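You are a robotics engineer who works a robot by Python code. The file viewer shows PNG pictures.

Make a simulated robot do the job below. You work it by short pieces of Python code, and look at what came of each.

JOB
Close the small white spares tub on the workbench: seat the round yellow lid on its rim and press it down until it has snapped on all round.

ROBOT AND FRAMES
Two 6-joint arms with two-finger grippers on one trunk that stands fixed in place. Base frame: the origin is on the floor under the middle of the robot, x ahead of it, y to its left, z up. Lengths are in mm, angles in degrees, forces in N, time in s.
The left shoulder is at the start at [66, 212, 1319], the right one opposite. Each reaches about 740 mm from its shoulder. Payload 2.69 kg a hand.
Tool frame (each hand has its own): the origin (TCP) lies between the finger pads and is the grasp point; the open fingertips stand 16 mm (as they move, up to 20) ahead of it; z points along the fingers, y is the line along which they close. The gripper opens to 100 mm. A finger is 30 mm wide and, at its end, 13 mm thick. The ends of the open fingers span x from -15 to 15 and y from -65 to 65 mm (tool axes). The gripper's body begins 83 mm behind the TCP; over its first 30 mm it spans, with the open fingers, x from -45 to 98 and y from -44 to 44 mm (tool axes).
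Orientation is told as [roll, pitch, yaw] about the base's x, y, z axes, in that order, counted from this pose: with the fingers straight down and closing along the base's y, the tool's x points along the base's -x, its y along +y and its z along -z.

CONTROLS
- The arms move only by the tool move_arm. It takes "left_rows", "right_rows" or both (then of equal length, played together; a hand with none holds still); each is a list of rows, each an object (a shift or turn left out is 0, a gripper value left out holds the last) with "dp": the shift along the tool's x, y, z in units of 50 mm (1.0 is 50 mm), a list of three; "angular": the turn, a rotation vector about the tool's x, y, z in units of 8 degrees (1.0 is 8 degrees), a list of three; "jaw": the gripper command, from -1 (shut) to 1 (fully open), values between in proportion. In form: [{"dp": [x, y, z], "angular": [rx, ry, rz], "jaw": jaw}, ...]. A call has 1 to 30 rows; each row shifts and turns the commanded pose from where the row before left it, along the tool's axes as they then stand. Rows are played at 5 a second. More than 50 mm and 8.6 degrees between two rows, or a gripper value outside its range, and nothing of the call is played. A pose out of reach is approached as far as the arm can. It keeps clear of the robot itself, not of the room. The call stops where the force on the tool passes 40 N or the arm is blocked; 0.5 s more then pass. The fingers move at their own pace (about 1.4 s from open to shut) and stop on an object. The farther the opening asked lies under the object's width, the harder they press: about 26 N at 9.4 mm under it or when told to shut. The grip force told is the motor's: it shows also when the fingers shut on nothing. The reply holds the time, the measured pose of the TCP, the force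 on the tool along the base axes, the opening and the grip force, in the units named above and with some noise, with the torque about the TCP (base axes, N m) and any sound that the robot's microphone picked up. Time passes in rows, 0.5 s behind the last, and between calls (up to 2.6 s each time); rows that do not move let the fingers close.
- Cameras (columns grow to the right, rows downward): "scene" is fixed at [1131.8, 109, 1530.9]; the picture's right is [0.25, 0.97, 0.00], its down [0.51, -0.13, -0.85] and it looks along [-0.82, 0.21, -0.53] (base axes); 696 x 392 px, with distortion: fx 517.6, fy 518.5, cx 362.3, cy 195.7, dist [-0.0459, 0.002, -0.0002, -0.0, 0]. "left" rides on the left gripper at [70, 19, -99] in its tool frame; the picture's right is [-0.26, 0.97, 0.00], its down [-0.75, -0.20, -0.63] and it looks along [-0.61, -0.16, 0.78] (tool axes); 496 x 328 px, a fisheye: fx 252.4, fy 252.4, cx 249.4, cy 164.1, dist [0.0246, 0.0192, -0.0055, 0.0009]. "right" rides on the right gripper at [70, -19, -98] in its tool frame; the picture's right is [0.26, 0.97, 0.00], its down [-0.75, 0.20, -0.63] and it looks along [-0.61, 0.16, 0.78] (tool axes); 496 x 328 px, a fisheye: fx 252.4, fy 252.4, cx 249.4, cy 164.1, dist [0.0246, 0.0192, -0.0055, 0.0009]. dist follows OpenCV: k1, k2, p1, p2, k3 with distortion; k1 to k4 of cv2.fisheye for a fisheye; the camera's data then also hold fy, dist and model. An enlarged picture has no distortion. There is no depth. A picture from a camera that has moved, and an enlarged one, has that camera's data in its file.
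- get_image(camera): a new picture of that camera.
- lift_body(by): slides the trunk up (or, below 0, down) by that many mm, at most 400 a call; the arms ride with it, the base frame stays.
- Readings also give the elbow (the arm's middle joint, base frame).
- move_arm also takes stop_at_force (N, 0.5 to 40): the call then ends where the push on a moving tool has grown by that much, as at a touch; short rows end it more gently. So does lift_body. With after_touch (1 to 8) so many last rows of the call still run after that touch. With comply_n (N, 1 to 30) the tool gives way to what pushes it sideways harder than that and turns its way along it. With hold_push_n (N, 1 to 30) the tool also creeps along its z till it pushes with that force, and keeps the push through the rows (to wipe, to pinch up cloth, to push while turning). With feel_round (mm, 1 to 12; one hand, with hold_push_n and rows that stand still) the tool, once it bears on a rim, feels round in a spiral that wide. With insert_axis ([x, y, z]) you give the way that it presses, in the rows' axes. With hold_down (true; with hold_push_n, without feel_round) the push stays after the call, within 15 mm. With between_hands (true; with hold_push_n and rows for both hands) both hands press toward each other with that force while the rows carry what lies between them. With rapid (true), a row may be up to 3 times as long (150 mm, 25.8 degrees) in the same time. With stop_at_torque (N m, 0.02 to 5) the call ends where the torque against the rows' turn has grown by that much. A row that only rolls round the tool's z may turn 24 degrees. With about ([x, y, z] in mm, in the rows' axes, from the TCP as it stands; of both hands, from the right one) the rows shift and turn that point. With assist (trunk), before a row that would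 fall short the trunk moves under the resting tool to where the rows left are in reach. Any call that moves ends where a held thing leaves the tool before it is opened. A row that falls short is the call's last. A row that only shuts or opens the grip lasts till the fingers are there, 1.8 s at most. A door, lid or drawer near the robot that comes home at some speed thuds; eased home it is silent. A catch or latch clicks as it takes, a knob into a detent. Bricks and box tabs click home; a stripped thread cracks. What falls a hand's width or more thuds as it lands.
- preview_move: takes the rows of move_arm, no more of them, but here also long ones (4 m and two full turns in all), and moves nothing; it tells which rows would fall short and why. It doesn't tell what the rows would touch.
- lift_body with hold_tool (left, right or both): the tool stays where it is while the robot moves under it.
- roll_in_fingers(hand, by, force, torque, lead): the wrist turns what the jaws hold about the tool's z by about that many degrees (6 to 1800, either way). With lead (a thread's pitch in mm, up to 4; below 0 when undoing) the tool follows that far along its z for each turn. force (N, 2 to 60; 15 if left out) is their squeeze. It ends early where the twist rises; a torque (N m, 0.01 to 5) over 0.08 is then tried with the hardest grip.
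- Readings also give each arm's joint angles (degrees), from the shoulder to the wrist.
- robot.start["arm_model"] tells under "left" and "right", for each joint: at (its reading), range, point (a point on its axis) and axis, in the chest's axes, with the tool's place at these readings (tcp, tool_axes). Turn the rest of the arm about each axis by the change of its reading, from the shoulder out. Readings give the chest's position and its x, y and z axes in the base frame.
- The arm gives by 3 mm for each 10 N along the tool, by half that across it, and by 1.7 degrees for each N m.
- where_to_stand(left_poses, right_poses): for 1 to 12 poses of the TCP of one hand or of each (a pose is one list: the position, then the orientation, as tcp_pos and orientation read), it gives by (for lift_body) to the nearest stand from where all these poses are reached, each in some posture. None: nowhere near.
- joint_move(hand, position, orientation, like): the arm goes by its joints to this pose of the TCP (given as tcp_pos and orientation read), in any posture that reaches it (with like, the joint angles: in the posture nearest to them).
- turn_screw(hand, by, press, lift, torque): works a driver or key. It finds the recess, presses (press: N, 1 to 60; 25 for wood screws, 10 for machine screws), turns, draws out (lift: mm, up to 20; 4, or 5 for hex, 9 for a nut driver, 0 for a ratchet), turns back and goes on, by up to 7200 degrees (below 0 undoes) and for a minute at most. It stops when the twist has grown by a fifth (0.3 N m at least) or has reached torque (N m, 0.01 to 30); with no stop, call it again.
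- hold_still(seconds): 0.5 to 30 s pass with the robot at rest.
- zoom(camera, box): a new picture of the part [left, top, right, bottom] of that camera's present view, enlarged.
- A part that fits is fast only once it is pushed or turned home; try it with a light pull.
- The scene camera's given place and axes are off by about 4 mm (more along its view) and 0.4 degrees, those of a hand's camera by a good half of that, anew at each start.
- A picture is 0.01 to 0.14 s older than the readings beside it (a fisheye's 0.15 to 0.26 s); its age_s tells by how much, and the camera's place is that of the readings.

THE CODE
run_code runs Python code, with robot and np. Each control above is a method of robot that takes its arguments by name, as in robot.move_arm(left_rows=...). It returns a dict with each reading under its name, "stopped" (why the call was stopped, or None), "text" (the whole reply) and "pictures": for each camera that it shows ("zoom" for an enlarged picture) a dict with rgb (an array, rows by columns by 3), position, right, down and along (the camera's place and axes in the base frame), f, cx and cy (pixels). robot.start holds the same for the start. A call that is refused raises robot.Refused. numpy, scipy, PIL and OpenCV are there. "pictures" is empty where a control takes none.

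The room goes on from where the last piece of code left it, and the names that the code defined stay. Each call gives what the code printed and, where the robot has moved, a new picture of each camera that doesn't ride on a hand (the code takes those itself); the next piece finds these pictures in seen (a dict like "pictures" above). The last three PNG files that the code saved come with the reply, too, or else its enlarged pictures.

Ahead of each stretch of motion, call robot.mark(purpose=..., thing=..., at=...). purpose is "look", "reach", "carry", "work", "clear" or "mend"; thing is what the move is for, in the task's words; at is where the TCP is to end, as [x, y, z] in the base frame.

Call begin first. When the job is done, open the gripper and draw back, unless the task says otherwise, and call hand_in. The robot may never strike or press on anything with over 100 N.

Request:
begin()

```text
The code runs in /workdir/runs/start0.
time_s: 0.0
left_tcp_pos: [219.4, 312.5, 1098.0]
left_orientation: [-0.1, 0.0, -0.1]
left_ft_force: [0.1, 0.0, -1.2]
left_torque: [0.01, -0.01, 0.04]
left_opening: 100.0
left_grip_force: 0.1
left_joint angles: [-12.5, 101.7, 0.0, 139.2, -91.4, 73.2, -133.2]
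left_elbow: [89.7, 494.9, 1370.3]
right_tcp_pos: [527.1, 33.2, 1308.5]
right_orientation: [0.0, 0.0, -0.1]
right_ft_force: [0.3, 0.3, 0.5]
right_torque: [0.02, 0.04, 0.02]
right_opening: 99.8
right_grip_force: 0.1
right_joint angles: [109.5, 3.2, 0.0, 12.4, -156.3, 115.2, -155.3]
right_elbow: [340.8, -103.9, 1432.7]
trunk travel left (down, up): [-877.0, 63.0]
chest position: [-0.1, 0.1, 1319.1]
chest axes: [[1.0, 0.0004, -0.0001], [-0.0004, 1.0, -0.0002], [0.0001, 0.0002, 1.0]]
at 0 s; pictures: scene
```

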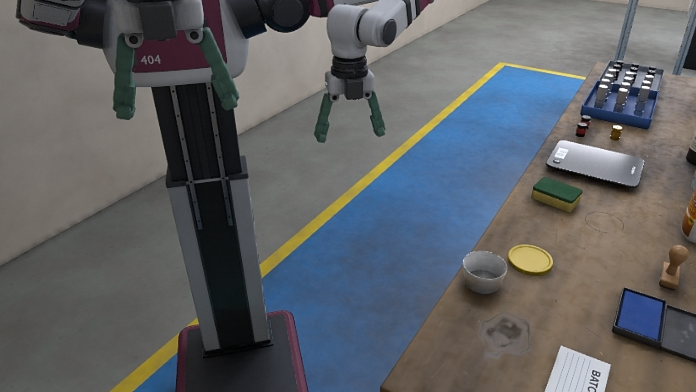

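```python
print(robot.start.keys())
p=robot.start['pictures']['scene']
print({k:v for k,v in p.items() if k!='rgb'})
z=robot.zoom(camera='scene',box=[450,220,570,310])
print({k:v for k,v in z['pictures']['zoom'].items() if k!='rgb'}, z['pictures']['zoom']['rgb'].shape)
from PIL import Image
Image.fromarray(z['pictures']['zoom']['rgb']).save('z0.png')
for c in ['left','right']:
    r=robot.get_image(camera=c)
    Image.fromarray(r['pictures'][c]['rgb']).save(c+'0.png')
    print({k:v for k,v in r['pictures'][c].items() if k!='rgb'})
print(robot.start['arm_model'])
```

```text
dict_keys(['stopped', 'text', 'time_s', 'left_tcp_pos', 'left_orientation', 'left_ft_force', 'left_torque', 'left_opening', 'left_grip_force', 'left_joint angles', 'left_elbow', 'right_tcp_pos', 'right_orientation', 'right_ft_force', 'right_torque', 'right_opening', 'right_grip_force', 'right_joint angles', 'right_elbow', 'trunk travel left (down, up)', 'chest position', 'chest axes', 'pictures', 'arm_model'])
{'position': array([1131.8,  109. , 1530.9]), 'right': array([0.2528, 0.9675, 0.    ]), 'down': array([ 0.5124, -0.1339, -0.8482]), 'along': array([-0.8207,  0.2144, -0.5296]), 'f': 517.6, 'cx': 362.3, 'cy': 195.7, 'fy': 518.5, 'dist': array([-0.0459,  0.002 , -0.0002, -0.    ,  0.    ]), 'model': 'radial', 'age_s': 0.096}
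{'position': array([1131.8,  109. , 1530.9]), 'right': array([0.2528, 0.9675, 0.    ]), 'down': array([ 0.5124, -0.1339, -0.8482]), 'along': array([-0.8207,  0.2144, -0.5296]), 'f': 2215.1, 'cx': -288.8, 'cy': -103.9, 'age_s': 0.096} (390, 696, 3)
{'position': array([ 149.6,  329.8, 1197.8]), 'right': array([2.592e-01, 9.658e-01, 9.000e-04]), 'down': array([ 0.7503, -0.202 ,  0.6295]), 'along': array([ 0.6081, -0.1625, -0.777 ]), 'f': 252.4, 'cx': 249.4, 'cy': 164.1, 'fy': 252.4, 'dist': array([ 0.0246,  0.0192, -0.0055,  0.0009]), 'model': 'fisheye', 'age_s': 0.206}
{'position': array([ 457.3,   12.8, 1407.1]), 'right': array([-0.2582,  0.9661, -0.0011]), 'down': array([0.7504, 0.2013, 0.6297]), 'along': array([ 0.6086,  0.1617, -0.7768]), 'f': 252.4, 'cx': 249.4, 'cy': 164.1, 'fy': 252.4, 'dist': array([ 0.0246,  0.0192, -0.0055,  0.0009]), 'model': 'fisheye', 'age_s': 0.215}
{'left': {'at': [-12.51, 101.66, 0.0, 139.15, -91.4, 73.18, -133.2], 'range': [[-66.0, 170.0], [-23.0, 147.0], [0.0, 0.0], [2.0, 144.0], [-164.0, 164.0], [-115.0, 115.0], [-172.0, 172.0]], 'point': [[69.8, 147.8, 0.1], [65.7, 211.9, 0.5], [63.9, 296.3, 18.2], [86.6, 495.1, 53.7], [155.8, 461.5, 31.2], [219.0, 310.8, -15.2], [219.0, 310.9, -70.2]], 'axis': [[0.0, -0.9553, -0.2957], [0.9763, 0.064, -0.2068], [0.0, 0.0, 0.0], [-0.2154, 0.1953, -0.9568], [-0.6543, 0.6984, 0.2899], [0.7299, 0.6835, 0.0008], [-0.0002, -0.001, 1.0]], 'slides': [False, False, False, False, False, False, False], 'tcp': [219.0, 311.0, -220.2], 'tool_axes': [[-1.0, 0.0015, -0.0002], [0.0015, 1.0, 0.001], [0.0002, 0.001, -1.0]]}, 'right': {'at': [109.47, 3.25, 0.0, 12.36, -156.32, 115.16, -155.35], 'range': [[-66.0, 170.0], [-23.0, 147.0], [0.0, 0.0], [2.0, 144.0], [-164.0, 164.0], [-115.0, 115.0], [-172.0, 172.0]], 'point':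 [[69.8, -148.3, 0.0], [87.7, -205.0, 24.2], [166.7, -176.9, 44.8], [341.7, -103.7, 117.5], [418.0, -80.8, 126.7], [525.9, 31.4, 194.8], [525.9, 31.4, 139.8]], 'axis': [[0.0, -0.9554, 0.2953], [0.3335, -0.2784, -0.9007], [0.0, 0.0, 0.0], [0.2271, -0.9035, 0.3634], [0.8224, 0.3778, 0.4254], [-0.4175, 0.9087, 0.0001], [0.0002, 0.0002, -1.0]], 'slides': [False, False, False, False, False, False, False], 'tcp': [525.9, 31.4, -10.2], 'tool_axes': [[-1.0, -0.0004, -0.0002], [-0.0004, 1.0, 0.0002], [0.0002, 0.0002, -1.0]]}}
at 0 s; pictures: z0.png, left0.png, right0.png
```

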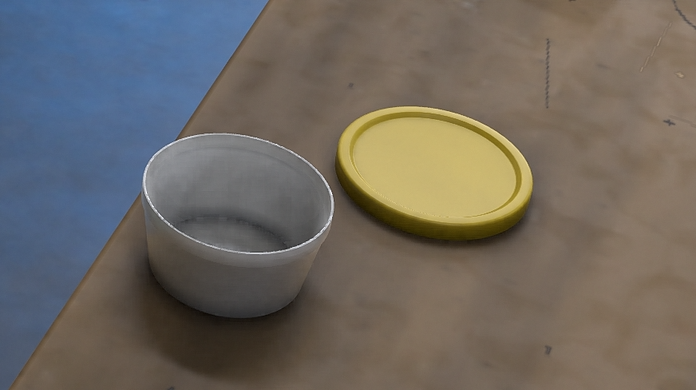

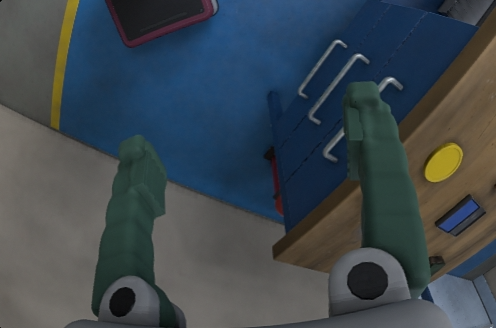

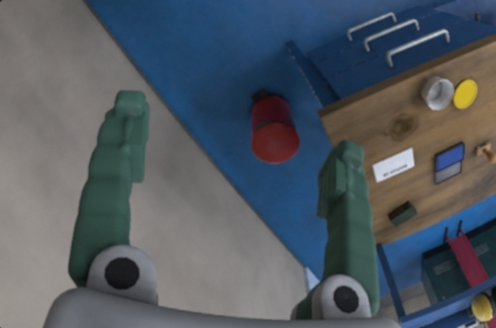

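```python
Z={}
def zz(name,cam,box):
    r=robot.zoom(camera=cam,box=box)
    p=r['pictures']['zoom']; Z[name]=p
    Image.fromarray(p['rgb']).save(name+'.png')
    print(name,p['rgb'].shape,{k:v for k,v in p.items() if k!='rgb'})
    return p
Z['z0']=z['pictures']['zoom']
zz('zr','right',[405,60,495,125])
zz('zl','left',[390,120,490,200])
zz('zs','scene',[455,235,560,300])
```

```text
zr (496, 496, 3) {'position': array([ 457.3,   12.8, 1407.1]), 'right': array([-0.2582,  0.9661, -0.0011]), 'down': array([0.7504, 0.2013, 0.6297]), 'along': array([ 0.6086,  0.1617, -0.7768]), 'f': 636.0, 'cx': -447.9, 'cy': 504.0, 'age_s': 0.215}
zl (496, 496, 3) {'position': array([ 149.6,  329.8, 1197.8]), 'right': array([2.592e-01, 9.658e-01, 9.000e-04]), 'down': array([ 0.7503, -0.202 ,  0.6295]), 'along': array([ 0.6081, -0.1625, -0.777 ]), 'f': 683.9, 'cx': -421.2, 'cy': 263.7, 'age_s': 0.206}
zs (390, 696, 3) {'position': array([1131.8,  109. , 1530.9]), 'right': array([0.2528, 0.9675, 0.    ]), 'down': array([ 0.5124, -0.1339, -0.8482]), 'along': array([-0.8207,  0.2144, -0.5296]), 'f': 3067.0, 'cx': -518.0, 'cy': -233.2, 'age_s': 0.096}
at 0 s; pictures: zr.png, zl.png, zs.png
```

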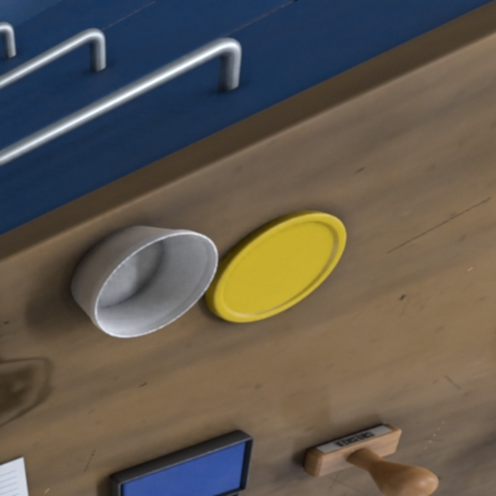

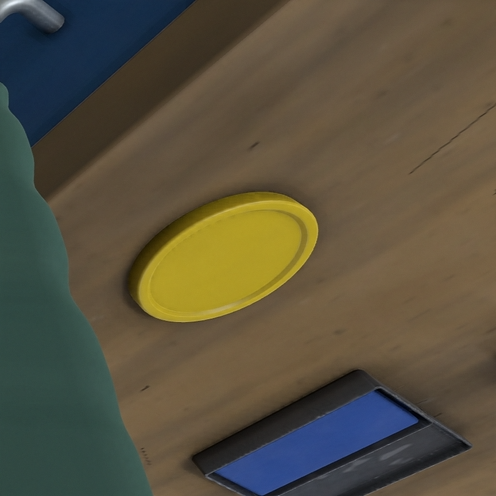

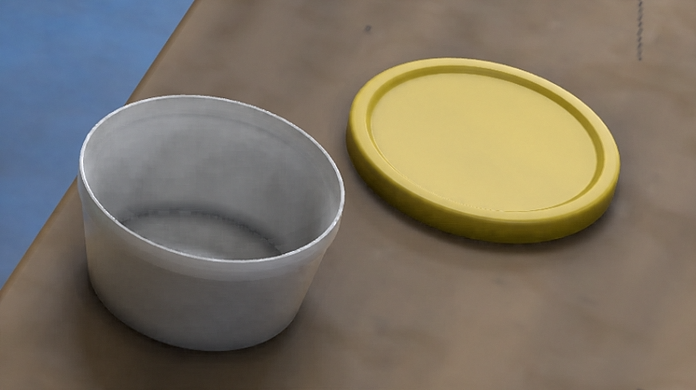

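```python
import cv2
from scipy.optimize import least_squares
def ray(p,u,v):
    d=p['along']+p['right']*(u-p['cx'])/p['f']+p['down']*(v-p['cy'])/p.get('fy',p['f'])
    return np.array(p['position'],float),d/np.linalg.norm(d)
def proj(p,X):
    X=np.atleast_2d(X)-p['position']
    zc=X@p['along']
    return np.stack([p['cx']+p['f']*(X@p['right'])/zc,p['cy']+p.get('fy',p['f'])*(X@p['down'])/zc],1)
def tri(rs):
    A=np.zeros((3,3));b=np.zeros(3)
    for o,d in rs:
        M=np.eye(3)-np.outer(d,d);A+=M;b+=M@o
    X=np.linalg.solve(A,b)
    return X,[np.linalg.norm(np.cross(X-o,d)) for o,d in rs]
print('lid',tri([ray(Z['zs'],484,135),ray(Z['zr'],280,266),ray(Z['zl'],227,261)]))
print('tub',tri([ray(Z['zs'],211,178),ray(Z['zr'],156,284)]))
print('mark',tri([ray(Z['zs'],368,29),ray(Z['zr'],359,172),ray(Z['zl'],254,146)]))
for n in ['zs','zr','zl']:
    im=Image.fromarray(Z[n]['rgb']); im.resize((im.width*2,im.height*2),Image.BICUBIC).save(n+'b.png')
```

```text
lid (array([469.82528801, 611.23685339, 906.13080942]), [np.float64(6.047953375233745), np.float64(7.01516167283352), np.float64(1.6998451764214155)])
tub (array([504.91831368, 491.91304419, 942.76453109]), [np.float64(6.008554805440567), np.float64(6.008554805440453)])
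mark (array([401.20330052, 609.41490405, 898.58846106]), [np.float64(6.112268874084742), np.float64(6.910125106785906), np.float64(2.4758480238792826)])
at 0 s; pictures: zsb.png, zrb.png, zlb.png
```

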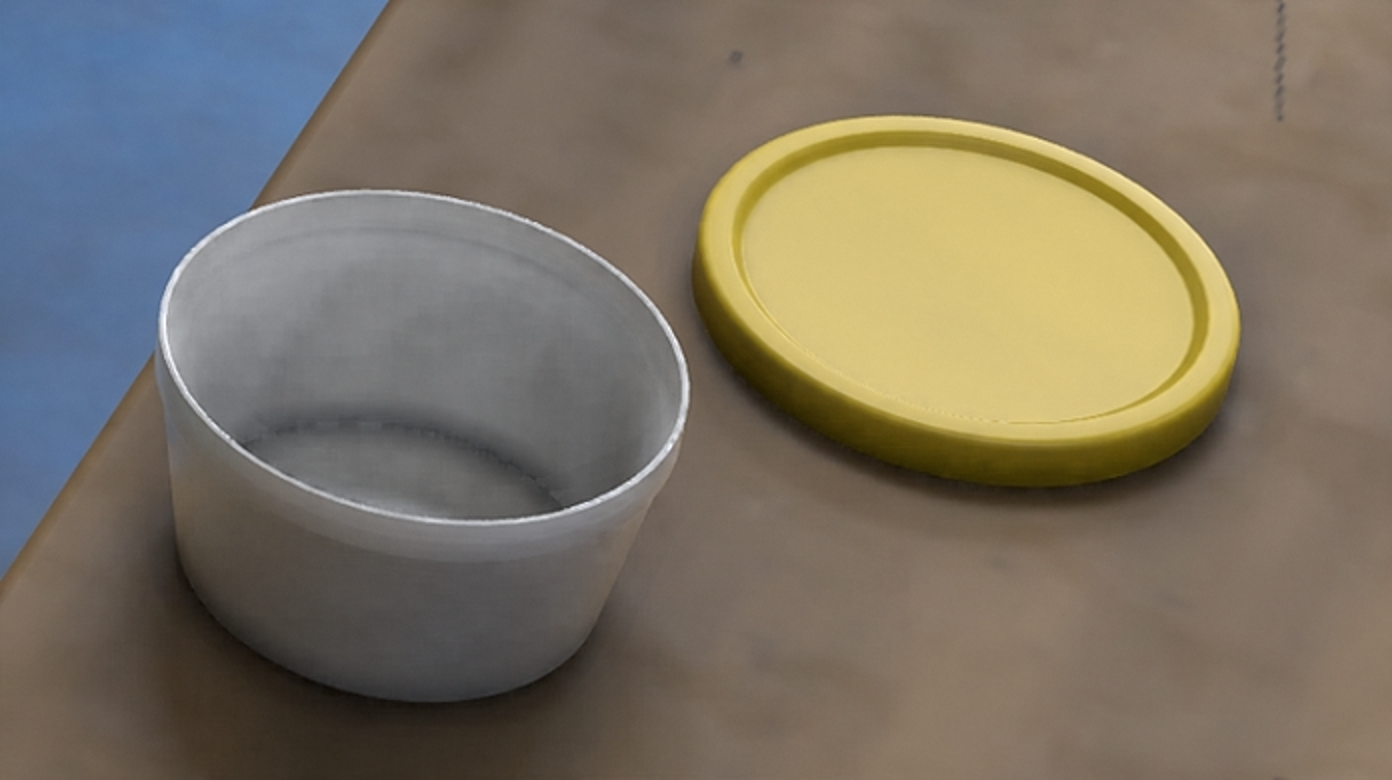

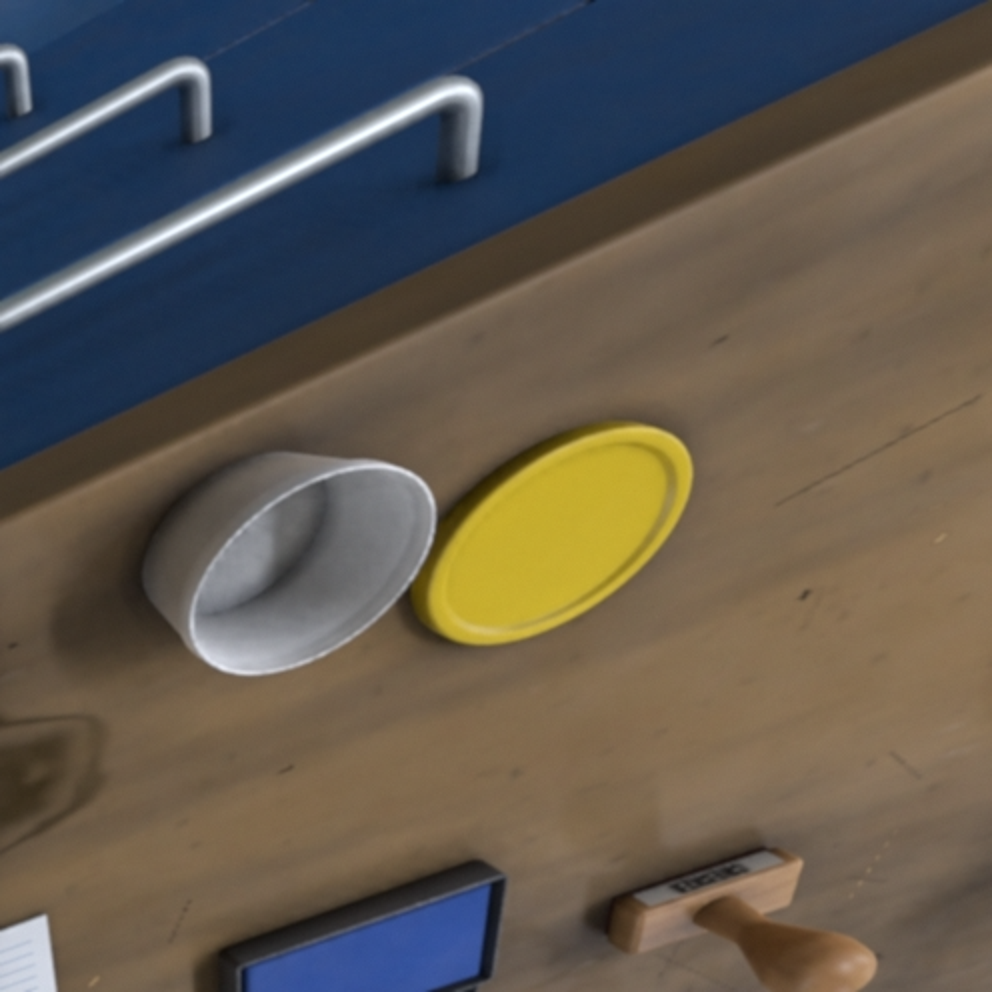

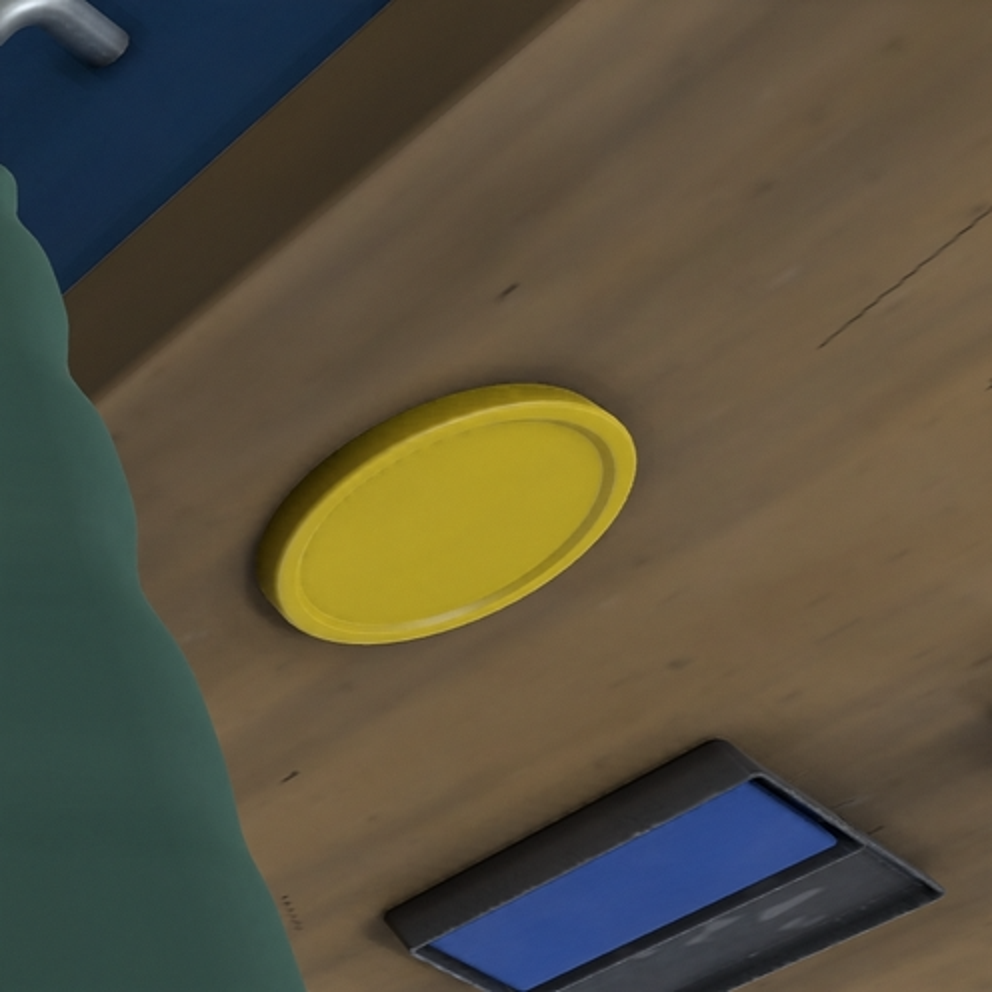

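```python
def hit(p,u,v,z):
    o,d=ray(p,u,v); return o+d*(z-o[2])/d[2]
def fitc(p,pts,z,s=2):
    P=np.array([hit(p,(u+.5)/s-.5,(v+.5)/s-.5,z) for u,v in pts])
    f=lambda q: np.hypot(P[:,0]-q[0],P[:,1]-q[1])-q[2]
    r=least_squares(f,[P[:,0].mean(),P[:,1].mean(),40])
    return r.x.round(1), np.abs(r.fun).max().round(2)
rim_s=[(162,320),(178,268),(250,210),(370,190),(480,204),(580,245),(660,316),(688,390),(668,450),(600,502),(485,523),(380,509),(280,473),(200,412)]
rim_r=[(193,620),(205,575),(250,520),(310,480),(375,466),(420,481),(435,520),(415,570),(370,620),(310,659),(250,673),(210,660)]
lid_in_s=[(735,230),(760,170),(820,140),(900,131),(1000,146),(1100,189),(1180,254),(1209,320),(1180,385),(1100,417),(1030,422),(900,397),(800,337),(750,280)]
lid_out_s=[(700,220),(740,156),(810,125),(900,116),(1000,128),(1100,165),(1200,245),(1240,320)]
lid_bot_s=[(695,290),(740,370),(830,435),(930,473),(1040,487),(1150,467),(1215,420)]
tub_bot_s=[(183,570),(230,635),(320,683),(430,702),(530,685),(585,645)]
for zt in [935,940,945,950]:
    print(zt,'rim',fitc(Z['zs'],rim_s,zt),fitc(Z['zr'],rim_r,zt))
for zt in [900,904,906,908,910]:
    print(zt,'lidin',fitc(Z['zs'],lid_in_s,zt),'out',fitc(Z['zs'],lid_out_s,zt))
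for zt in [896,898,900]:
    print(zt,'lidbot',fitc(Z['zs'],lid_bot_s,zt),'tubbot',fitc(Z['zs'],tub_bot_s,zt))
lid_out_l=[(280,590),(320,635),(370,644),(460,625),(550,578),(610,520),(636,465),(620,425)]
lid_bot_l=[(260,565),(285,503),(350,440),(430,400),(510,383),(570,391)]
lid_out_r=[(440,631),(480,644),(550,628),(620,585),(675,525),(692,475),(675,437)]
for zt in [904,908,912]:
    print(zt,fitc(Z['zl'],lid_out_l,zt),fitc(Z['zr'],lid_out_r,zt),fitc(Z['zl'],lid_bot_l,zt-9))
```

```text
935 rim (array([489.5, 504.7,  39. ]), np.float64(0.48)) (array([508.5, 492. ,  38.8]), np.float64(0.61))
940 rim (array([494.9, 501.4,  38.7]), np.float64(0.48)) (array([507.9, 486.9,  38.4]), np.float64(0.61))
945 rim (array([500.3, 498.1,  38.4]), np.float64(0.47)) (array([507.4, 481.8,  38. ]), np.float64(0.6))
950 rim (array([505.7, 494.7,  38. ]), np.float64(0.47)) (array([506.8, 476.8,  37.5]), np.float64(0.59))
900 lidin (array([456.2, 622.7,  37.1]), np.float64(1.6)) out (array([456.5, 621.7,  42.3]), np.float64(0.75))
904 lidin (array([460.5, 619.5,  36.8]), np.float64(1.59)) out (array([460.8, 618.4,  42. ]), np.float64(0.74))
906 lidin (array([462.6, 617.8,  36.7]), np.float64(1.59)) out (array([462.9, 616.8,  41.9]), np.float64(0.74))
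908 lidin (array([464.8, 616.2,  36.6]), np.float64(1.58)) out (array([465.1, 615.2,  41.8]), np.float64(0.74))
910 lidin (array([466.9, 614.6,  36.5]), np.float64(1.58)) out (array([467.2, 613.5,  41.6]), np.float64(0.74))
896 lidbot (array([461.2, 619.5,  42.2]), np.float64(0.27)) tubbot (array([491.6, 503.3,  32.6]), np.float64(0.26))
898 lidbot (array([463.4, 617.9,  42.1]), np.float64(0.27)) tubbot (array([493.6, 502.1,  32.5]), np.float64(0.25))
900 lidbot (array([465.5, 616.3,  42. ]), np.float64(0.27)) tubbot (array([495.7, 500.9,  32.4]), np.float64(0.25))
904 (array([474.1, 614.1,  42.4]), np.float64(0.64)) (array([476.5, 605.8,  42.1]), np.float64(0.24)) (array([472.9, 614.2,  42.1]), np.float64(0.56))
908 (array([469.7, 610.3,  41.8]), np.float64(0.63)) (array([476.3, 601.1,  41.8]), np.float64(0.24)) (array([468.7, 610.4,  41.6]), np.float64(0.55))
912 (array([465.3, 606.4,  41.2]), np.float64(0.62)) (array([476.2, 596.3,  41.4]), np.float64(0.24)) (array([464.4, 606.7,  41. ]), np.float64(0.55))
at 0 s; pictures: none, as the robot has not moved
```

```python
from scipy.spatial.transform import Rotation as Rot
R0=np.diag([-1.,1,-1])
def Rof(o): return Rot.from_euler('xyz',o,degrees=True).as_matrix()@R0
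def oof(R): return Rot.from_matrix(R@R0.T).as_euler('xyz',degrees=True)
for yaw in [0,45,90,-45]:
  for pitch in [0,-5,-10,-15,-20]:
    try:
        r=robot.where_to_stand(left_poses=[[468,612,918,0,pitch,yaw],[500,493,975,0,pitch,yaw]])
        print(yaw,pitch,Rof([0,pitch,yaw])[:,2].round(2),r['text'])
    except Exception as e: print(yaw,pitch,e)
```

```text
0 0 [ 0.  0. -1.] by: None
0 -5 [ 0.09  0.   -1.  ] by: None
0 -10 [ 0.17  0.   -0.98] by: None
0 -15 [ 0.26  0.   -0.97] by: None
0 -20 [ 0.34  0.   -0.94] by: None
45 0 [ 0.  0. -1.] by: None
45 -5 [ 0.06  0.06 -1.  ] by: None
45 -10 [ 0.12  0.12 -0.98] by: None
45 -15 [ 0.18  0.18 -0.97] by: None
45 -20 [ 0.24  0.24 -0.94] by: -200.0
90 0 [ 0.  0. -1.] by: None
90 -5 [ 0.    0.09 -1.  ] by: None
90 -10 [ 0.    0.17 -0.98] by: None
90 -15 [ 0.    0.26 -0.97] by: None
90 -20 [ 0.    0.34 -0.94] by: None
-45 0 [ 0.  0. -1.] by: None
-45 -5 [ 0.06 -0.06 -1.  ] by: None
-45 -10 [ 0.12 -0.12 -0.98] by: None
-45 -15 [ 0.18 -0.18 -0.97] by: None
-45 -20 [ 0.24 -0.24 -0.94] by: None
at 0 s; pictures: scene
```

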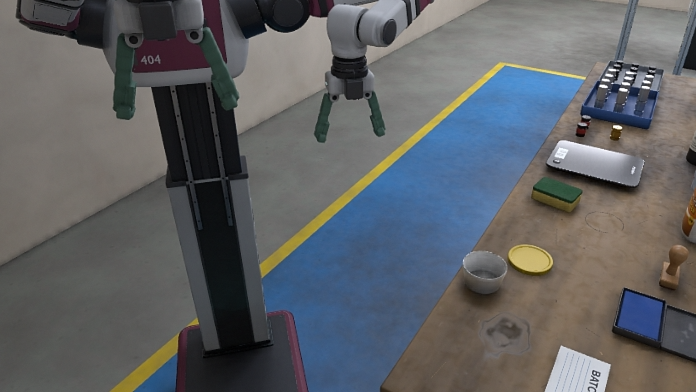

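```python
AM=robot.start['arm_model']
def fk(hand,q,full=False):
    m=AM[hand]; R=np.eye(3); t=np.zeros(3); pts=[]
    for i in range(7):
        a=np.array(m['axis'][i],float); p=np.array(m['point'][i],float)
        pts.append(R@p+t)
        if np.linalg.norm(a)<.5: continue
        Ri=Rot.from_rotvec(a/np.linalg.norm(a)*np.radians(q[i]-m['at'][i])).as_matrix()
        t=R@(p-Ri@p)+t; R=R@Ri
    P=R@np.array(m['tcp'])+t; A=R@np.array(m['tool_axes']).T
    return (P,A,np.array(pts)) if full else (P,A)
def ik(hand,P,R,cz,q0=None):
    m=AM[hand]; idx=[0,1,3,4,5,6]
    lo=np.array([m['range'][i][0] for i in idx]); hi=np.array([m['range'][i][1] for i in idx])
    q0=np.array(m['at'] if q0 is None else q0,float)
    def f(x):
        q=np.zeros(7);q[idx]=x
        p,A=fk(hand,q)
        return np.r_[p+[0,0,cz]-P,300*Rot.from_matrix(A@R.T).as_rotvec()]
    r=least_squares(f,np.clip(q0[idx],lo+.1,hi-.1),bounds=(lo,hi))
    q=np.zeros(7);q[idx]=r.x
    return q,np.linalg.norm(r.fun)
for name,P in [('lid',[468,612,918]),('tub',[500,493,960])]:
  for cz in [1200,1150,1120,1080]:
    out=[]
    for pitch in [0,-5,-8,-10,-12,-15,-20]:
        yaw=45 if name=='lid' else 35
        q,e=ik('left',np.array(P,float),Rof([0,pitch,yaw]),cz,[40,50,0,40,-90,80,-100])
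        out.append((pitch,round(e,1),round(q[3])))
    print(name,cz,out,q.round())
for P,yaw in [([468,612,918],45),([500,493,960],35),([500,493,980],35)]:
  for pitch in [0,-5,-10,-12,-14,-16,-18,-20]:
    print(P,pitch,robot.where_to_stand(left_poses=[P+[0,pitch,yaw]])['text'])
```

```text
lid 1200 [(0, np.float64(45.1), 28), (-5, np.float64(31.8), 30), (-8, np.float64(23.9), 31), (-10, np.float64(18.8), 32), (-12, np.float64(13.7), 33), (-15, np.float64(6.1), 34), (-20, np.float64(0.0), 40)] [  31.   64.    0.   40. -130.   74. -169.]
lid 1150 [(0, np.float64(41.7), 30), (-5, np.float64(28.4), 32), (-8, np.float64(20.5), 33), (-10, np.float64(15.3), 34), (-12, np.float64(10.1), 35), (-15, np.float64(2.5), 36), (-20, np.float64(0.0), 45)] [  33.   68.    0.   45. -129.   80. -167.]
lid 1120 [(0, np.float64(41.4), 31), (-5, np.float64(28.0), 33), (-8, np.float64(20.1), 34), (-10, np.float64(14.9), 35), (-12, np.float64(9.7), 36), (-15, np.float64(2.0), 37), (-20, np.float64(0.0), 46)] [  35.   71.    0.   46. -129.   84. -167.]
lid 1080 [(0, np.float64(42.8), 32), (-5, np.float64(29.5), 34), (-8, np.float64(21.6), 35), (-10, np.float64(16.4), 36), (-12, np.float64(11.2), 37), (-15, np.float64(3.4), 38), (-20, np.float64(0.0), 46)] [  40.   73.    0.   46. -129.   89. -168.]
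tub 1200 [(0, np.float64(2.4), 38), (-5, np.float64(0.0), 47), (-8, np.float64(0.0), 53), (-10, np.float64(0.0), 56), (-12, np.float64(0.0), 59), (-15, np.float64(0.0), 63), (-20, np.float64(0.0), 70)] [  30.   60.    0.   70. -133.   90. -156.]
tub 1150 [(0, np.float64(1.7), 40), (-5, np.float64(0.0), 49), (-8, np.float64(0.0), 54), (-10, np.float64(0.0), 57), (-12, np.float64(0.0), 60), (-15, np.float64(0.0), 64), (-20, np.float64(0.0), 71)] [  35.   64.    0.   71. -131.   96. -155.]
tub 1120 [(0, np.float64(3.0), 40), (-5, np.float64(0.0), 48), (-8, np.float64(0.0), 53), (-10, np.float64(0.0), 57), (-12, np.float64(0.0), 60), (-15, np.float64(0.0), 64), (-20, np.float64(0.0), 70)] [  39.   66.    0.   70. -130.  100. -156.]
tub 1080 [(0, np.float64(9.0), 40), (-5, np.float64(0.0), 47), (-8, np.float64(0.0), 52), (-10, np.float64(0.0), 55), (-12, np.float64(0.0), 58), (-15, np.float64(0.0), 62), (-20, np.float64(0.0), 69)] [  44.   68.    0.   69. -130.  105. -157.]
[468, 612, 918] 0 by: None
[468, 612, 918] -5 by: None
[468, 612, 918] -10 by: None
[468, 612, 918] -12 by: None
[468, 612, 918] -14 by: None
[468, 612, 918] -16 by: -200.0
[468, 612, 918] -18 by: -200.0
[468, 612, 918] -20 by: -200.0
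[500, 493, 960] 0 by: None
[500, 493, 960] -5 by: -100.0
[500, 493, 960] -10 by: -100.0
[500, 493, 960] -12 by: -100.0
[500, 493, 960] -14 by: -100.0
[500, 493, 960] -16 by: -100.0
[500, 493, 960] -18 by: -100.0
[500, 493, 960] -20 by: -100.0
[500, 493, 980] 0 by: None
[500, 493, 980] -5 by: -100.0
[500, 493, 980] -10 by: -100.0
[500, 493, 980] -12 by: -100.0
[500, 493, 980] -14 by: -100.0
[500, 493, 980] -16 by: -100.0
[500, 493, 980] -18 by: -100.0
[500, 493, 980] -20 by: -100.0
at 0 s; pictures: scene
```

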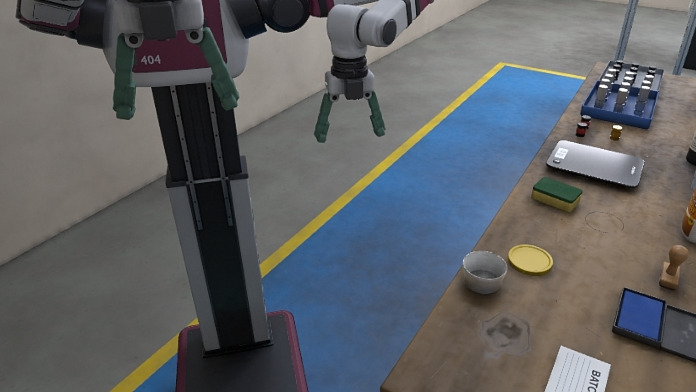

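```python
zz('f1','scene',[300,40,400,150])
zz('f2','scene',[95,20,255,130])
zz('f3','left',[90,70,440,260])
```

```text
f1 (390, 696, 3) {'position': array([1131.8,  109. , 1530.9]), 'right': array([0.2528, 0.9675, 0.    ]), 'down': array([ 0.5124, -0.1339, -0.8482]), 'along': array([-0.8207,  0.2144, -0.5296]), 'f': 1823.6, 'cx': 391.4, 'cy': 550.1, 'age_s': 0.096}
f2 (390, 696, 3) {'position': array([1131.8,  109. , 1530.9]), 'right': array([0.2528, 0.9675, 0.    ]), 'down': array([ 0.5124, -0.1339, -0.8482]), 'along': array([-0.8207,  0.2144, -0.5296]), 'f': 1787.6, 'cx': 1003.5, 'cy': 616.4, 'age_s': 0.096}
f3 (496, 496, 3) {'position': array([ 149.6,  329.8, 1197.8]), 'right': array([2.592e-01, 9.658e-01, 9.000e-04]), 'down': array([ 0.7503, -0.202 ,  0.6295]), 'along': array([ 0.6081, -0.1625, -0.777 ]), 'f': 287.4, 'cx': 217.7, 'cy': 246.3, 'age_s': 0.206}
at 0 s; pictures: f1.png, f2.png, f3.png
```

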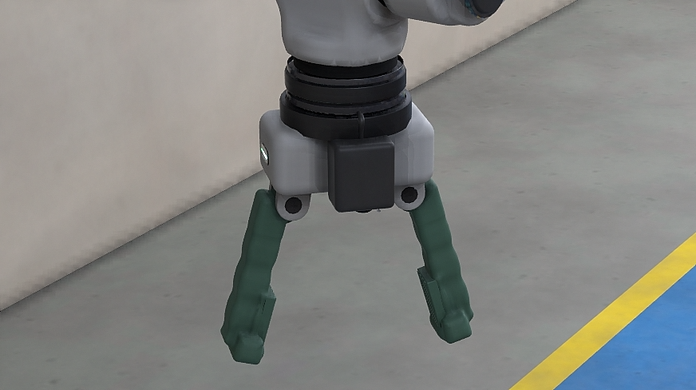

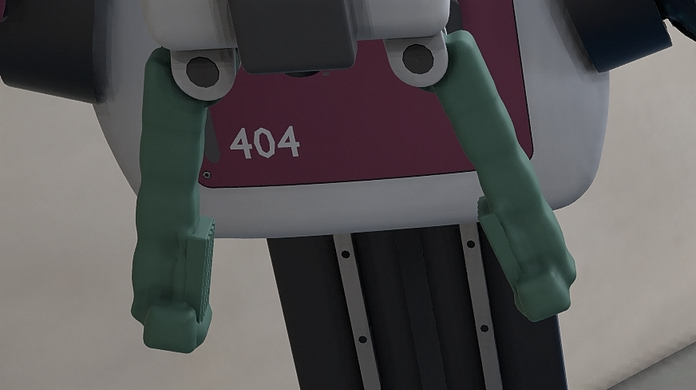

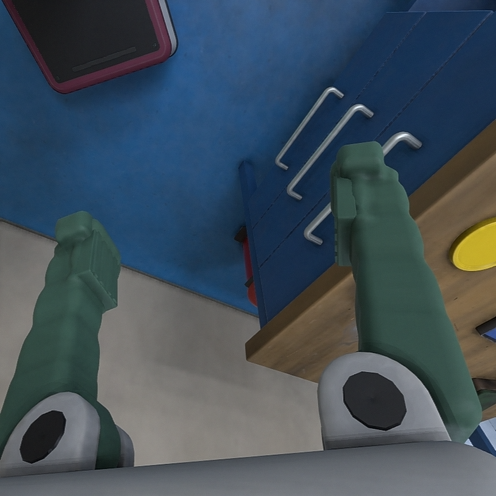

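```python
zz('f4','scene',[100,80,160,125])
zz('f5','scene',[200,70,260,115])
zz('f6','left',[325,70,425,200])
```

```text
f4 (390, 696, 3) {'position': array([1131.8,  109. , 1530.9]), 'right': array([0.2528, 0.9675, 0.    ]), 'down': array([ 0.5124, -0.1339, -0.8482]), 'along': array([-0.8207,  0.2144, -0.5296]), 'f': 4380.6, 'cx': 2336.4, 'cy': 991.5, 'age_s': 0.096}
f5 (390, 696, 3) {'position': array([1131.8,  109. , 1530.9]), 'right': array([0.2528, 0.9675, 0.    ]), 'down': array([ 0.5124, -0.1339, -0.8482]), 'along': array([-0.8207,  0.2144, -0.5296]), 'f': 4430.1, 'cx': 1486.3, 'cy': 1081.1, 'age_s': 0.096}
f6 (496, 496, 3) {'position': array([ 149.6,  329.8, 1197.8]), 'right': array([2.592e-01, 9.658e-01, 9.000e-04]), 'down': array([ 0.7503, -0.202 ,  0.6295]), 'along': array([ 0.6081, -0.1625, -0.777 ]), 'f': 788.0, 'cx': -213.0, 'cy': 363.2, 'age_s': 0.206}
at 0 s; pictures: f4.png, f5.png, f6.png
```

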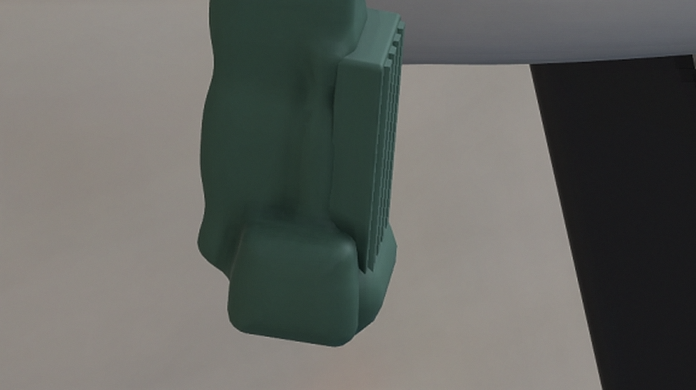

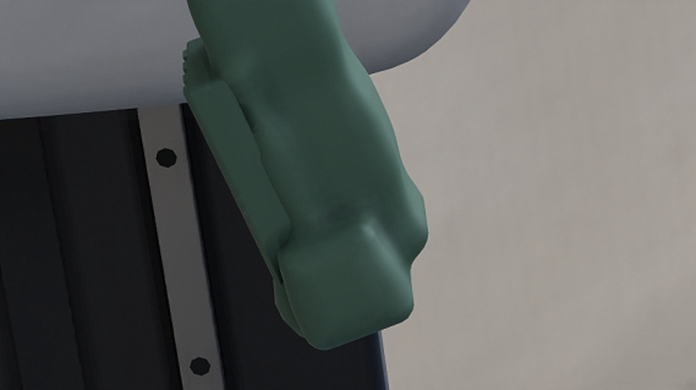

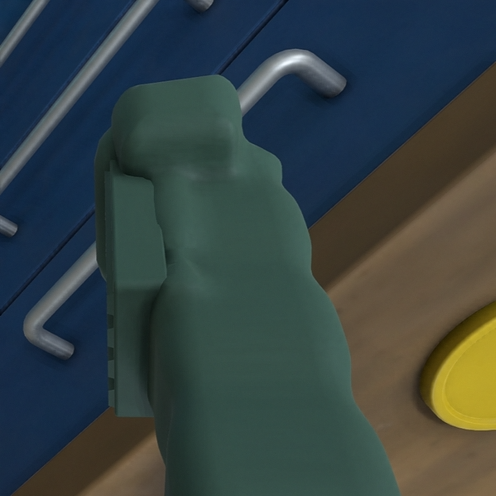

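```python
zz('f7','left',[90,125,190,230])
zz('f8','scene',[305,105,395,150])
```

```text
f7 (496, 496, 3) {'position': array([ 149.6,  329.8, 1197.8]), 'right': array([2.592e-01, 9.658e-01, 9.000e-04]), 'down': array([ 0.7503, -0.202 ,  0.6295]), 'along': array([ 0.6081, -0.1625, -0.777 ]), 'f': 997.2, 'cx': 734.9, 'cy': 184.7, 'age_s': 0.206}
f8 (390, 696, 3) {'position': array([1131.8,  109. , 1530.9]), 'right': array([0.2528, 0.9675, 0.    ]), 'down': array([ 0.5124, -0.1339, -0.8482]), 'along': array([-0.8207,  0.2144, -0.5296]), 'f': 3995.7, 'cx': 443.2, 'cy': 720.6, 'age_s': 0.096}
at 0 s; pictures: f7.png, f8.png
```

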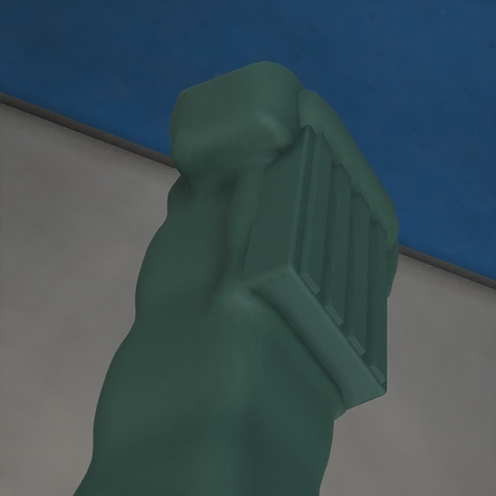

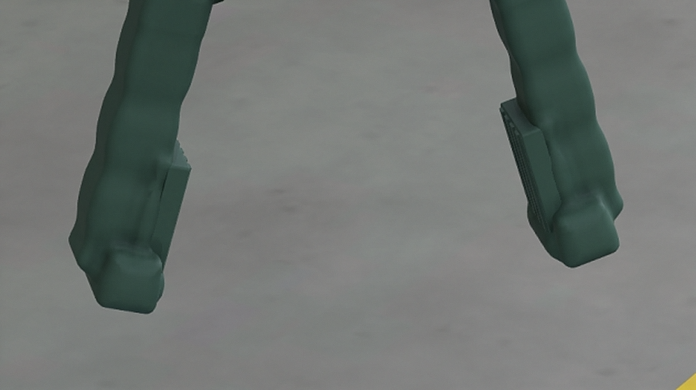

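```python
state={'r':robot.start}
def cur(r=None):
    r=r or state['r']; return np.array(r['left_tcp_pos'],float),Rof(r['left_orientation'])
def rows_from(poses,P0,Ra,jaws=None):
    rows=[];P=P0.copy();R=Ra.copy()
    for i,(Pn,Rn) in enumerate(poses):
        row={'dp':(R.T@(Pn-P)/50).tolist(),'angular':(np.degrees(Rot.from_matrix(R.T@Rn).as_rotvec())/8).tolist()}
        if jaws is not None and jaws[i] is not None: row['jaw']=float(jaws[i])
        rows.append(row);P=Pn;R=Rn
    return rows
def ease(n):
    t=np.arange(1,n+1)/n; return 0.5-0.5*np.cos(np.pi*t)
def slerp(Ra,Rb,s): return Ra@Rot.from_rotvec(s*Rot.from_matrix(Ra.T@Rb).as_rotvec()).as_matrix()
def line(P0,Ra,P1,Rb,n): return [(P0+s*(P1-P0),slerp(Ra,Rb,s)) for s in ease(n)]
def show(r):
    state['r']=r; print(r['text'])
# bench edge
S=robot.start['pictures']['scene']
def undist(p,u,v):
    K=np.array([[p['f'],0,p['cx']],[0,p['fy'],p['cy']],[0,0,1]])
    x=np.array([[[u,v]]],float)
    y=cv2.fisheye.undistortPoints(x,K,p['dist'],P=K) if p['model']=='fisheye' else cv2.undistortPoints(x,K,p['dist'],P=K)
    return y[0,0]
for uv in [(383,388),(470,255),(540,150),(596,63)]: print(hit(S,*undist(S,*uv),900).round())
for yaw in [38,42,45,48]:
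  for pitch in [-18,-20]:
    R=Rof([0,pitch,yaw]); 
    for cz in [1160,1140]:
        P=np.array([468,612,905.])-R@[8,0,14]
        q,e=ik('left',P,R,cz,[40,60,0,50,-120,80,-160]); print(yaw,pitch,cz,P.round(1),q.round(),round(e,2))
Rg=Rof([0,-20,43]); Pg=np.array([468,612,905.])-Rg@[8,0,14]
Ppre=Pg-75*Rg[:,2]
P0,Ra=cur()
path=line(P0,Ra,Ppre+[0,0,175],Rg,13)
rows=rows_from(path,P0,Ra)
print(Ppre, max(np.linalg.norm(r['dp']) for r in rows), max(np.linalg.norm(r['angular']) for r in rows))
print(robot.preview_move(left_rows=rows)['text'])
q=AM['left']['at']
for P,R in path:
    q,e=ik('left',P,R,1319,q); print(P.round(),q.round(),round(e,1))
```

```text
[670. 261. 900.]
[418. 512. 900.]
[ 51. 887. 900.]
[-574. 1517.  900.]
38 -18 1160 [470.6 614.  920.8] [  31.   68.    0.   46. -127.   80. -172.] 14.85
38 -18 1140 [470.6 614.  920.8] [  32.   70.    0.   47. -126.   83. -172.] 14.12
38 -20 1160 [470.2 613.7 920.9] [  30.   69.    0.   47. -126.   78. -172.] 9.95
38 -20 1140 [470.2 613.7 920.9] [  31.   70.    0.   48. -125.   81. -172.] 9.16
42 -18 1160 [470.4 614.2 920.8] [  35.   67.    0.   41. -129.   80. -172.] 4.79
42 -18 1140 [470.4 614.2 920.8] [  36.   69.    0.   42. -129.   83. -172.] 4.08
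42 -20 1160 [470.  613.8 920.9] [  33.   68.    0.   42. -128.   79. -172.] 0.0
42 -20 1140 [470.  613.8 920.9] [  35.   69.    0.   43. -128.   81. -171.] 0.0
45 -18 1160 [470.3 614.3 920.8] [  37.   67.    0.   39. -131.   80. -171.] 0.0
45 -18 1140 [470.3 614.3 920.8] [  38.   68.    0.   40. -131.   83. -171.] 0.0
45 -20 1160 [469.9 613.9 920.9] [  34.   68.    0.   43. -130.   79. -168.] 0.0
45 -20 1140 [469.9 613.9 920.9] [  35.   69.    0.   44. -130.   82. -168.] 0.0
48 -18 1160 [470.2 614.4 920.8] [  37.   67.    0.   39. -132.   81. -167.] 0.0
48 -18 1140 [470.2 614.4 920.8] [  38.   68.    0.   40. -132.   84. -167.] 0.0
48 -20 1160 [469.8 614.  920.9] [  34.   67.    0.   43. -131.   80. -165.] 0.0
48 -20 1140 [469.8 614.  920.9] [  35.   69.    0.   44. -131.   82. -165.] 0.0
[451.2357263  596.36706187 991.3688044 ] 0.8987950945362362 0.7131116131725233
left hand would fall short: row 2, 3, 4, 5 (row 2: the arm can't take that pose from this posture; short by 14.0 mm and 2.0 degrees; another posture of the arm reaches the last pose; with assist the robot looks for a place from which the rows are in reach)
[ 223.  317. 1099.] [ -18.  110.    0.  137.  -89.   63. -134.] 1.1
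[ 233.  329. 1102.] [ -18.  110.    0.  134.  -89.   64. -136.] 5.3
[ 249.  348. 1107.] [ -17.  110.    0.  129.  -87.   64. -138.] 10.7
[ 269.  374. 1113.] [ -16.  109.    0.  122.  -86.   65. -141.] 15.0
[ 294.  404. 1120.] [ -16.  109.    0.  114.  -84.   65. -144.] 15.9
[ 321.  437. 1128.] [ -16.  109.    0.  105.  -82.   65. -148.] 11.5
[ 349.  472. 1136.] [ -16.  109.    0.   97.  -80.   64. -152.] 1.8
[ 376.  505. 1144.] [   2.   94.    0.   88.  -94.   81. -152.] 0.0
[ 401.  535. 1152.] [  13.   87.    0.   78. -103.   88. -155.] 0.0
[ 422.  561. 1158.] [  21.   82.    0.   70. -111.   91. -158.] 0.0
[ 438.  580. 1162.] [  27.   79.    0.   63. -117.   91. -161.] 0.0
[ 448.  592. 1165.] [  31.   78.    0.   58. -121.   91. -163.] 0.0
[ 451.  596. 1166.] [  33.   77.    0.   56. -122.   91. -163.] 0.0
at 0 s; pictures: scene
```

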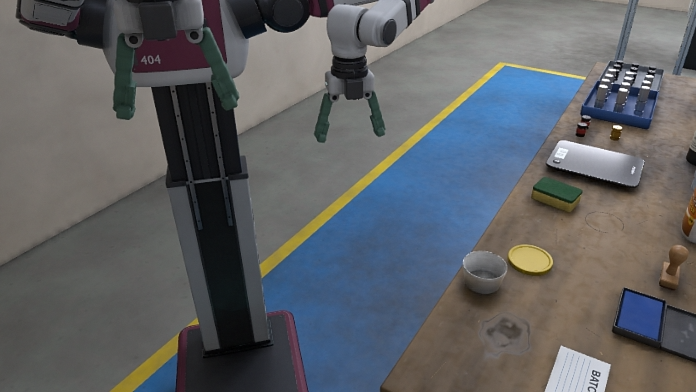

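```python
Rg=Rof([0,-20,47]); Pg=np.array([468,612,905.])-Rg@[8,0,14]
Ppre=Pg-75*Rg[:,2]
qs=np.array(AM['left']['at'])
qe,e=ik('left',Ppre+[0,0,175],Rg,1319,[33,77,0,56,-122,91,-163]); print(qe.round(1),e)
P0,Ra=cur()
off0=P0-(fk('left',qs)[0]+[0,0,1319])
path=[]
for s in ease(13):
    p,A=fk('left',qs+s*(qe-qs))
    U,_,Vt=np.linalg.svd(A);A=U@Vt
    path.append((p+[0,0,1319]+(1-s)*off0,A)); print(path[-1][0].round(),oof(A).round())
path[-1]=(Ppre+[0,0,175],Rg)
rows=rows_from(path,P0,Ra)
print(max(np.linalg.norm(r['dp']) for r in rows), max(np.linalg.norm(r['angular']) for r in rows))
print(robot.preview_move(left_rows=rows)['text'])
```

```text
[  33.8   76.4    0.    56.3 -124.3   92.4 -159.1] 2.1839285540993835e-12
[ 228.  317. 1098.] [ 0. -1.  0.]
[ 251.  329. 1101.] [ 2. -4.  2.]
[ 286.  351. 1107.] [ 3. -8.  5.]
[ 327.  381. 1118.] [  5. -14.   8.]
[ 366.  418. 1134.] [  6. -19.  13.]
[ 400.  459. 1152.] [  6. -23.  19.]
[ 424.  499. 1166.] [  6. -26.  25.]
[ 439.  535. 1175.] [  4. -27.  32.]
[ 447.  561. 1178.] [  3. -26.  37.]
[ 450.  579. 1176.] [  2. -24.  42.]
[ 452.  589. 1171.] [  1. -22.  45.]
[ 452.  594. 1168.] [  0. -21.  46.]
[ 452.  595. 1166.] [ -0. -20.  47.]
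1.135919885388116 0.9182154953187369
every row is in reach
at 0 s; pictures: scene
```

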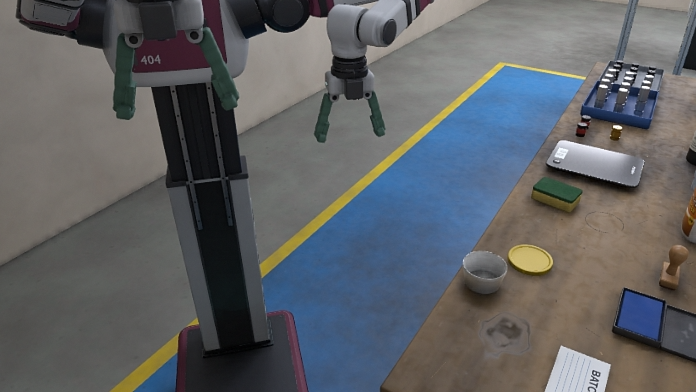

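```python
path=[]
for s in ease(16):
    p,A=fk('left',qs+s*(qe-qs))
    U,_,Vt=np.linalg.svd(A);A=U@Vt
    path.append((p+[0,0,1319]+(1-s)*off0,A))
path[-1]=(Ppre+[0,0,175],Rg)
rows=rows_from(path,P0,Ra)
robot.mark(purpose='reach',thing='round yellow lid',at=Ppre.round().tolist())
r=robot.move_arm(left_rows=rows); show(r)
H={}
H['a']=robot.get_image(camera='left')['pictures']['left']
Image.fromarray(H['a']['rgb']).save('ha.png')
print(proj(H['a'],[[468,612,908],[500,493,942]]))
```

```text
time_s: 3.7
left_tcp_pos: [451.9, 593.7, 1167.8]
left_orientation: [-0.1, -20.2, 47.0]
left_ft_force: [-0.2, 0.6, -0.6]
left_torque: [-0.01, 0.0, 0.03]
left_opening: 100.0
left_grip_force: 0.1
left_joint angles: [33.4, 76.8, 0.0, 57.1, -123.8, 92.5, -158.5]
left_elbow: [185.1, 480.5, 1293.0]
right_tcp_pos: [527.1, 32.8, 1308.2]
right_orientation: [0.0, 0.0, 0.0]
right_ft_force: [0.9, 0.0, -0.9]
right_torque: [0.03, -0.01, -0.01]
right_opening: 99.8
right_grip_force: 0.1
right_joint angles: [109.2, 3.2, 0.0, 12.8, -156.3, 115.4, -155.3]
right_elbow: [345.0, -102.8, 1434.7]
left joints allow a turn about the tool's z of: [10.0, -330.0]
trunk travel left (down, up): [-877.0, 63.0]
chest position: [-0.1, 0.2, 1319.1]
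chest axes: [[1.0, 0.0, -0.0001], [0.0, 1.0, -0.0003], [0.0001, 0.0003, 1.0]]
[[235.02057727 -31.70569853]
 [101.9115933  -60.22791111]]
at 4 s; pictures: scene, ha.png
```

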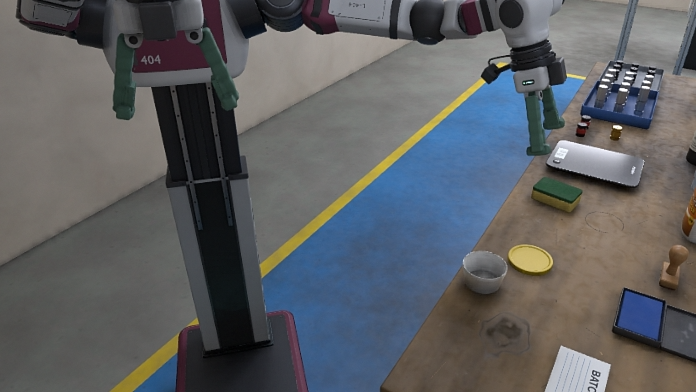

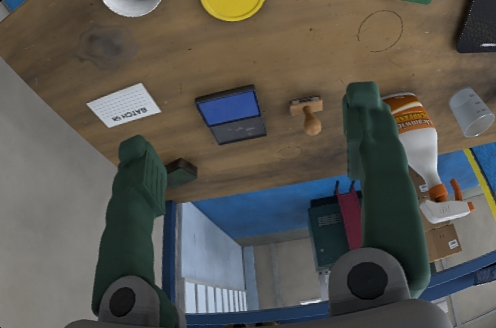

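```python
zz('a1','left',[190,0,280,70])
zz('a2','left',[90,0,180,70])
zz('a3','left',[180,0,420,160])
zz('sa','scene',[505,85,585,165])
Pa,Raa=cur()
r=robot.lift_body(by=-175); show(r)
H['b']=robot.get_image(camera='left')['pictures']['left']
Image.fromarray(H['b']['rgb']).resize((992,656),Image.BICUBIC).save('hb.png')
```

```text
a1 (496, 496, 3) {'position': array([ 370.9,  533.6, 1236.3]), 'right': array([-0.5418,  0.836 ,  0.0875]), 'down': array([0.4788, 0.2213, 0.8495]), 'along': array([ 0.6908,  0.5023, -0.5201]), 'f': 1192.3, 'cx': 328.9, 'cy': 934.4, 'age_s': 0.21}
a2 (496, 496, 3) {'position': array([ 370.9,  533.6, 1236.3]), 'right': array([-0.5418,  0.836 ,  0.0875]), 'down': array([0.4788, 0.2213, 0.8495]), 'along': array([ 0.6908,  0.5023, -0.5201]), 'f': 901.0, 'cx': 761.0, 'cy': 819.4, 'age_s': 0.21}
a3 (496, 496, 3) {'position': array([ 370.9,  533.6, 1236.3]), 'right': array([-0.5418,  0.836 ,  0.0875]), 'down': array([0.4788, 0.2213, 0.8495]), 'along': array([ 0.6908,  0.5023, -0.5201]), 'f': 396.5, 'cx': 128.5, 'cy': 427.7, 'age_s': 0.21}
sa (390, 696, 3) {'position': array([1131.8,  109. , 1530.9]), 'right': array([0.2528, 0.9675, 0.    ]), 'down': array([ 0.5124, -0.1339, -0.8482]), 'along': array([-0.8207,  0.2144, -0.5296]), 'f': 2492.0, 'cx': -538.6, 'cy': 537.5, 'age_s': 0.066}
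time_s: 6.3
left_tcp_pos: [451.5, 593.9, 993.8]
left_orientation: [-0.1, -20.2, 47.0]
left_ft_force: [0.6, 0.8, 0.9]
left_torque: [-0.01, 0.01, -0.03]
left_opening: 100.0
left_grip_force: 0.0
left_joint angles: [33.3, 76.9, 0.0, 57.5, -123.6, 92.5, -158.3]
left_elbow: [184.4, 479.0, 1120.1]
right_tcp_pos: [525.3, 31.9, 1132.5]
right_orientation: [0.0, 0.0, 0.0]
right_ft_force: [-0.2, 0.0, -0.4]
right_torque: [0.03, 0.02, 0.02]
right_opening: 99.8
right_grip_force: 0.2
right_joint angles: [109.7, 3.3, 0.0, 12.0, -156.3, 115.0, -155.5]
right_elbow: [339.9, -103.6, 1263.6]
trunk travel left (down, up): [-702.0, 238.0]
chest position: [-0.6, 0.0, 1143.3]
chest axes: [[1.0, 0.0, 0.0002], [0.0, 1.0, 0.0], [-0.0002, 0.0, 1.0]]
at 6 s; pictures: scene, a3.png, sa.png, hb.png
```

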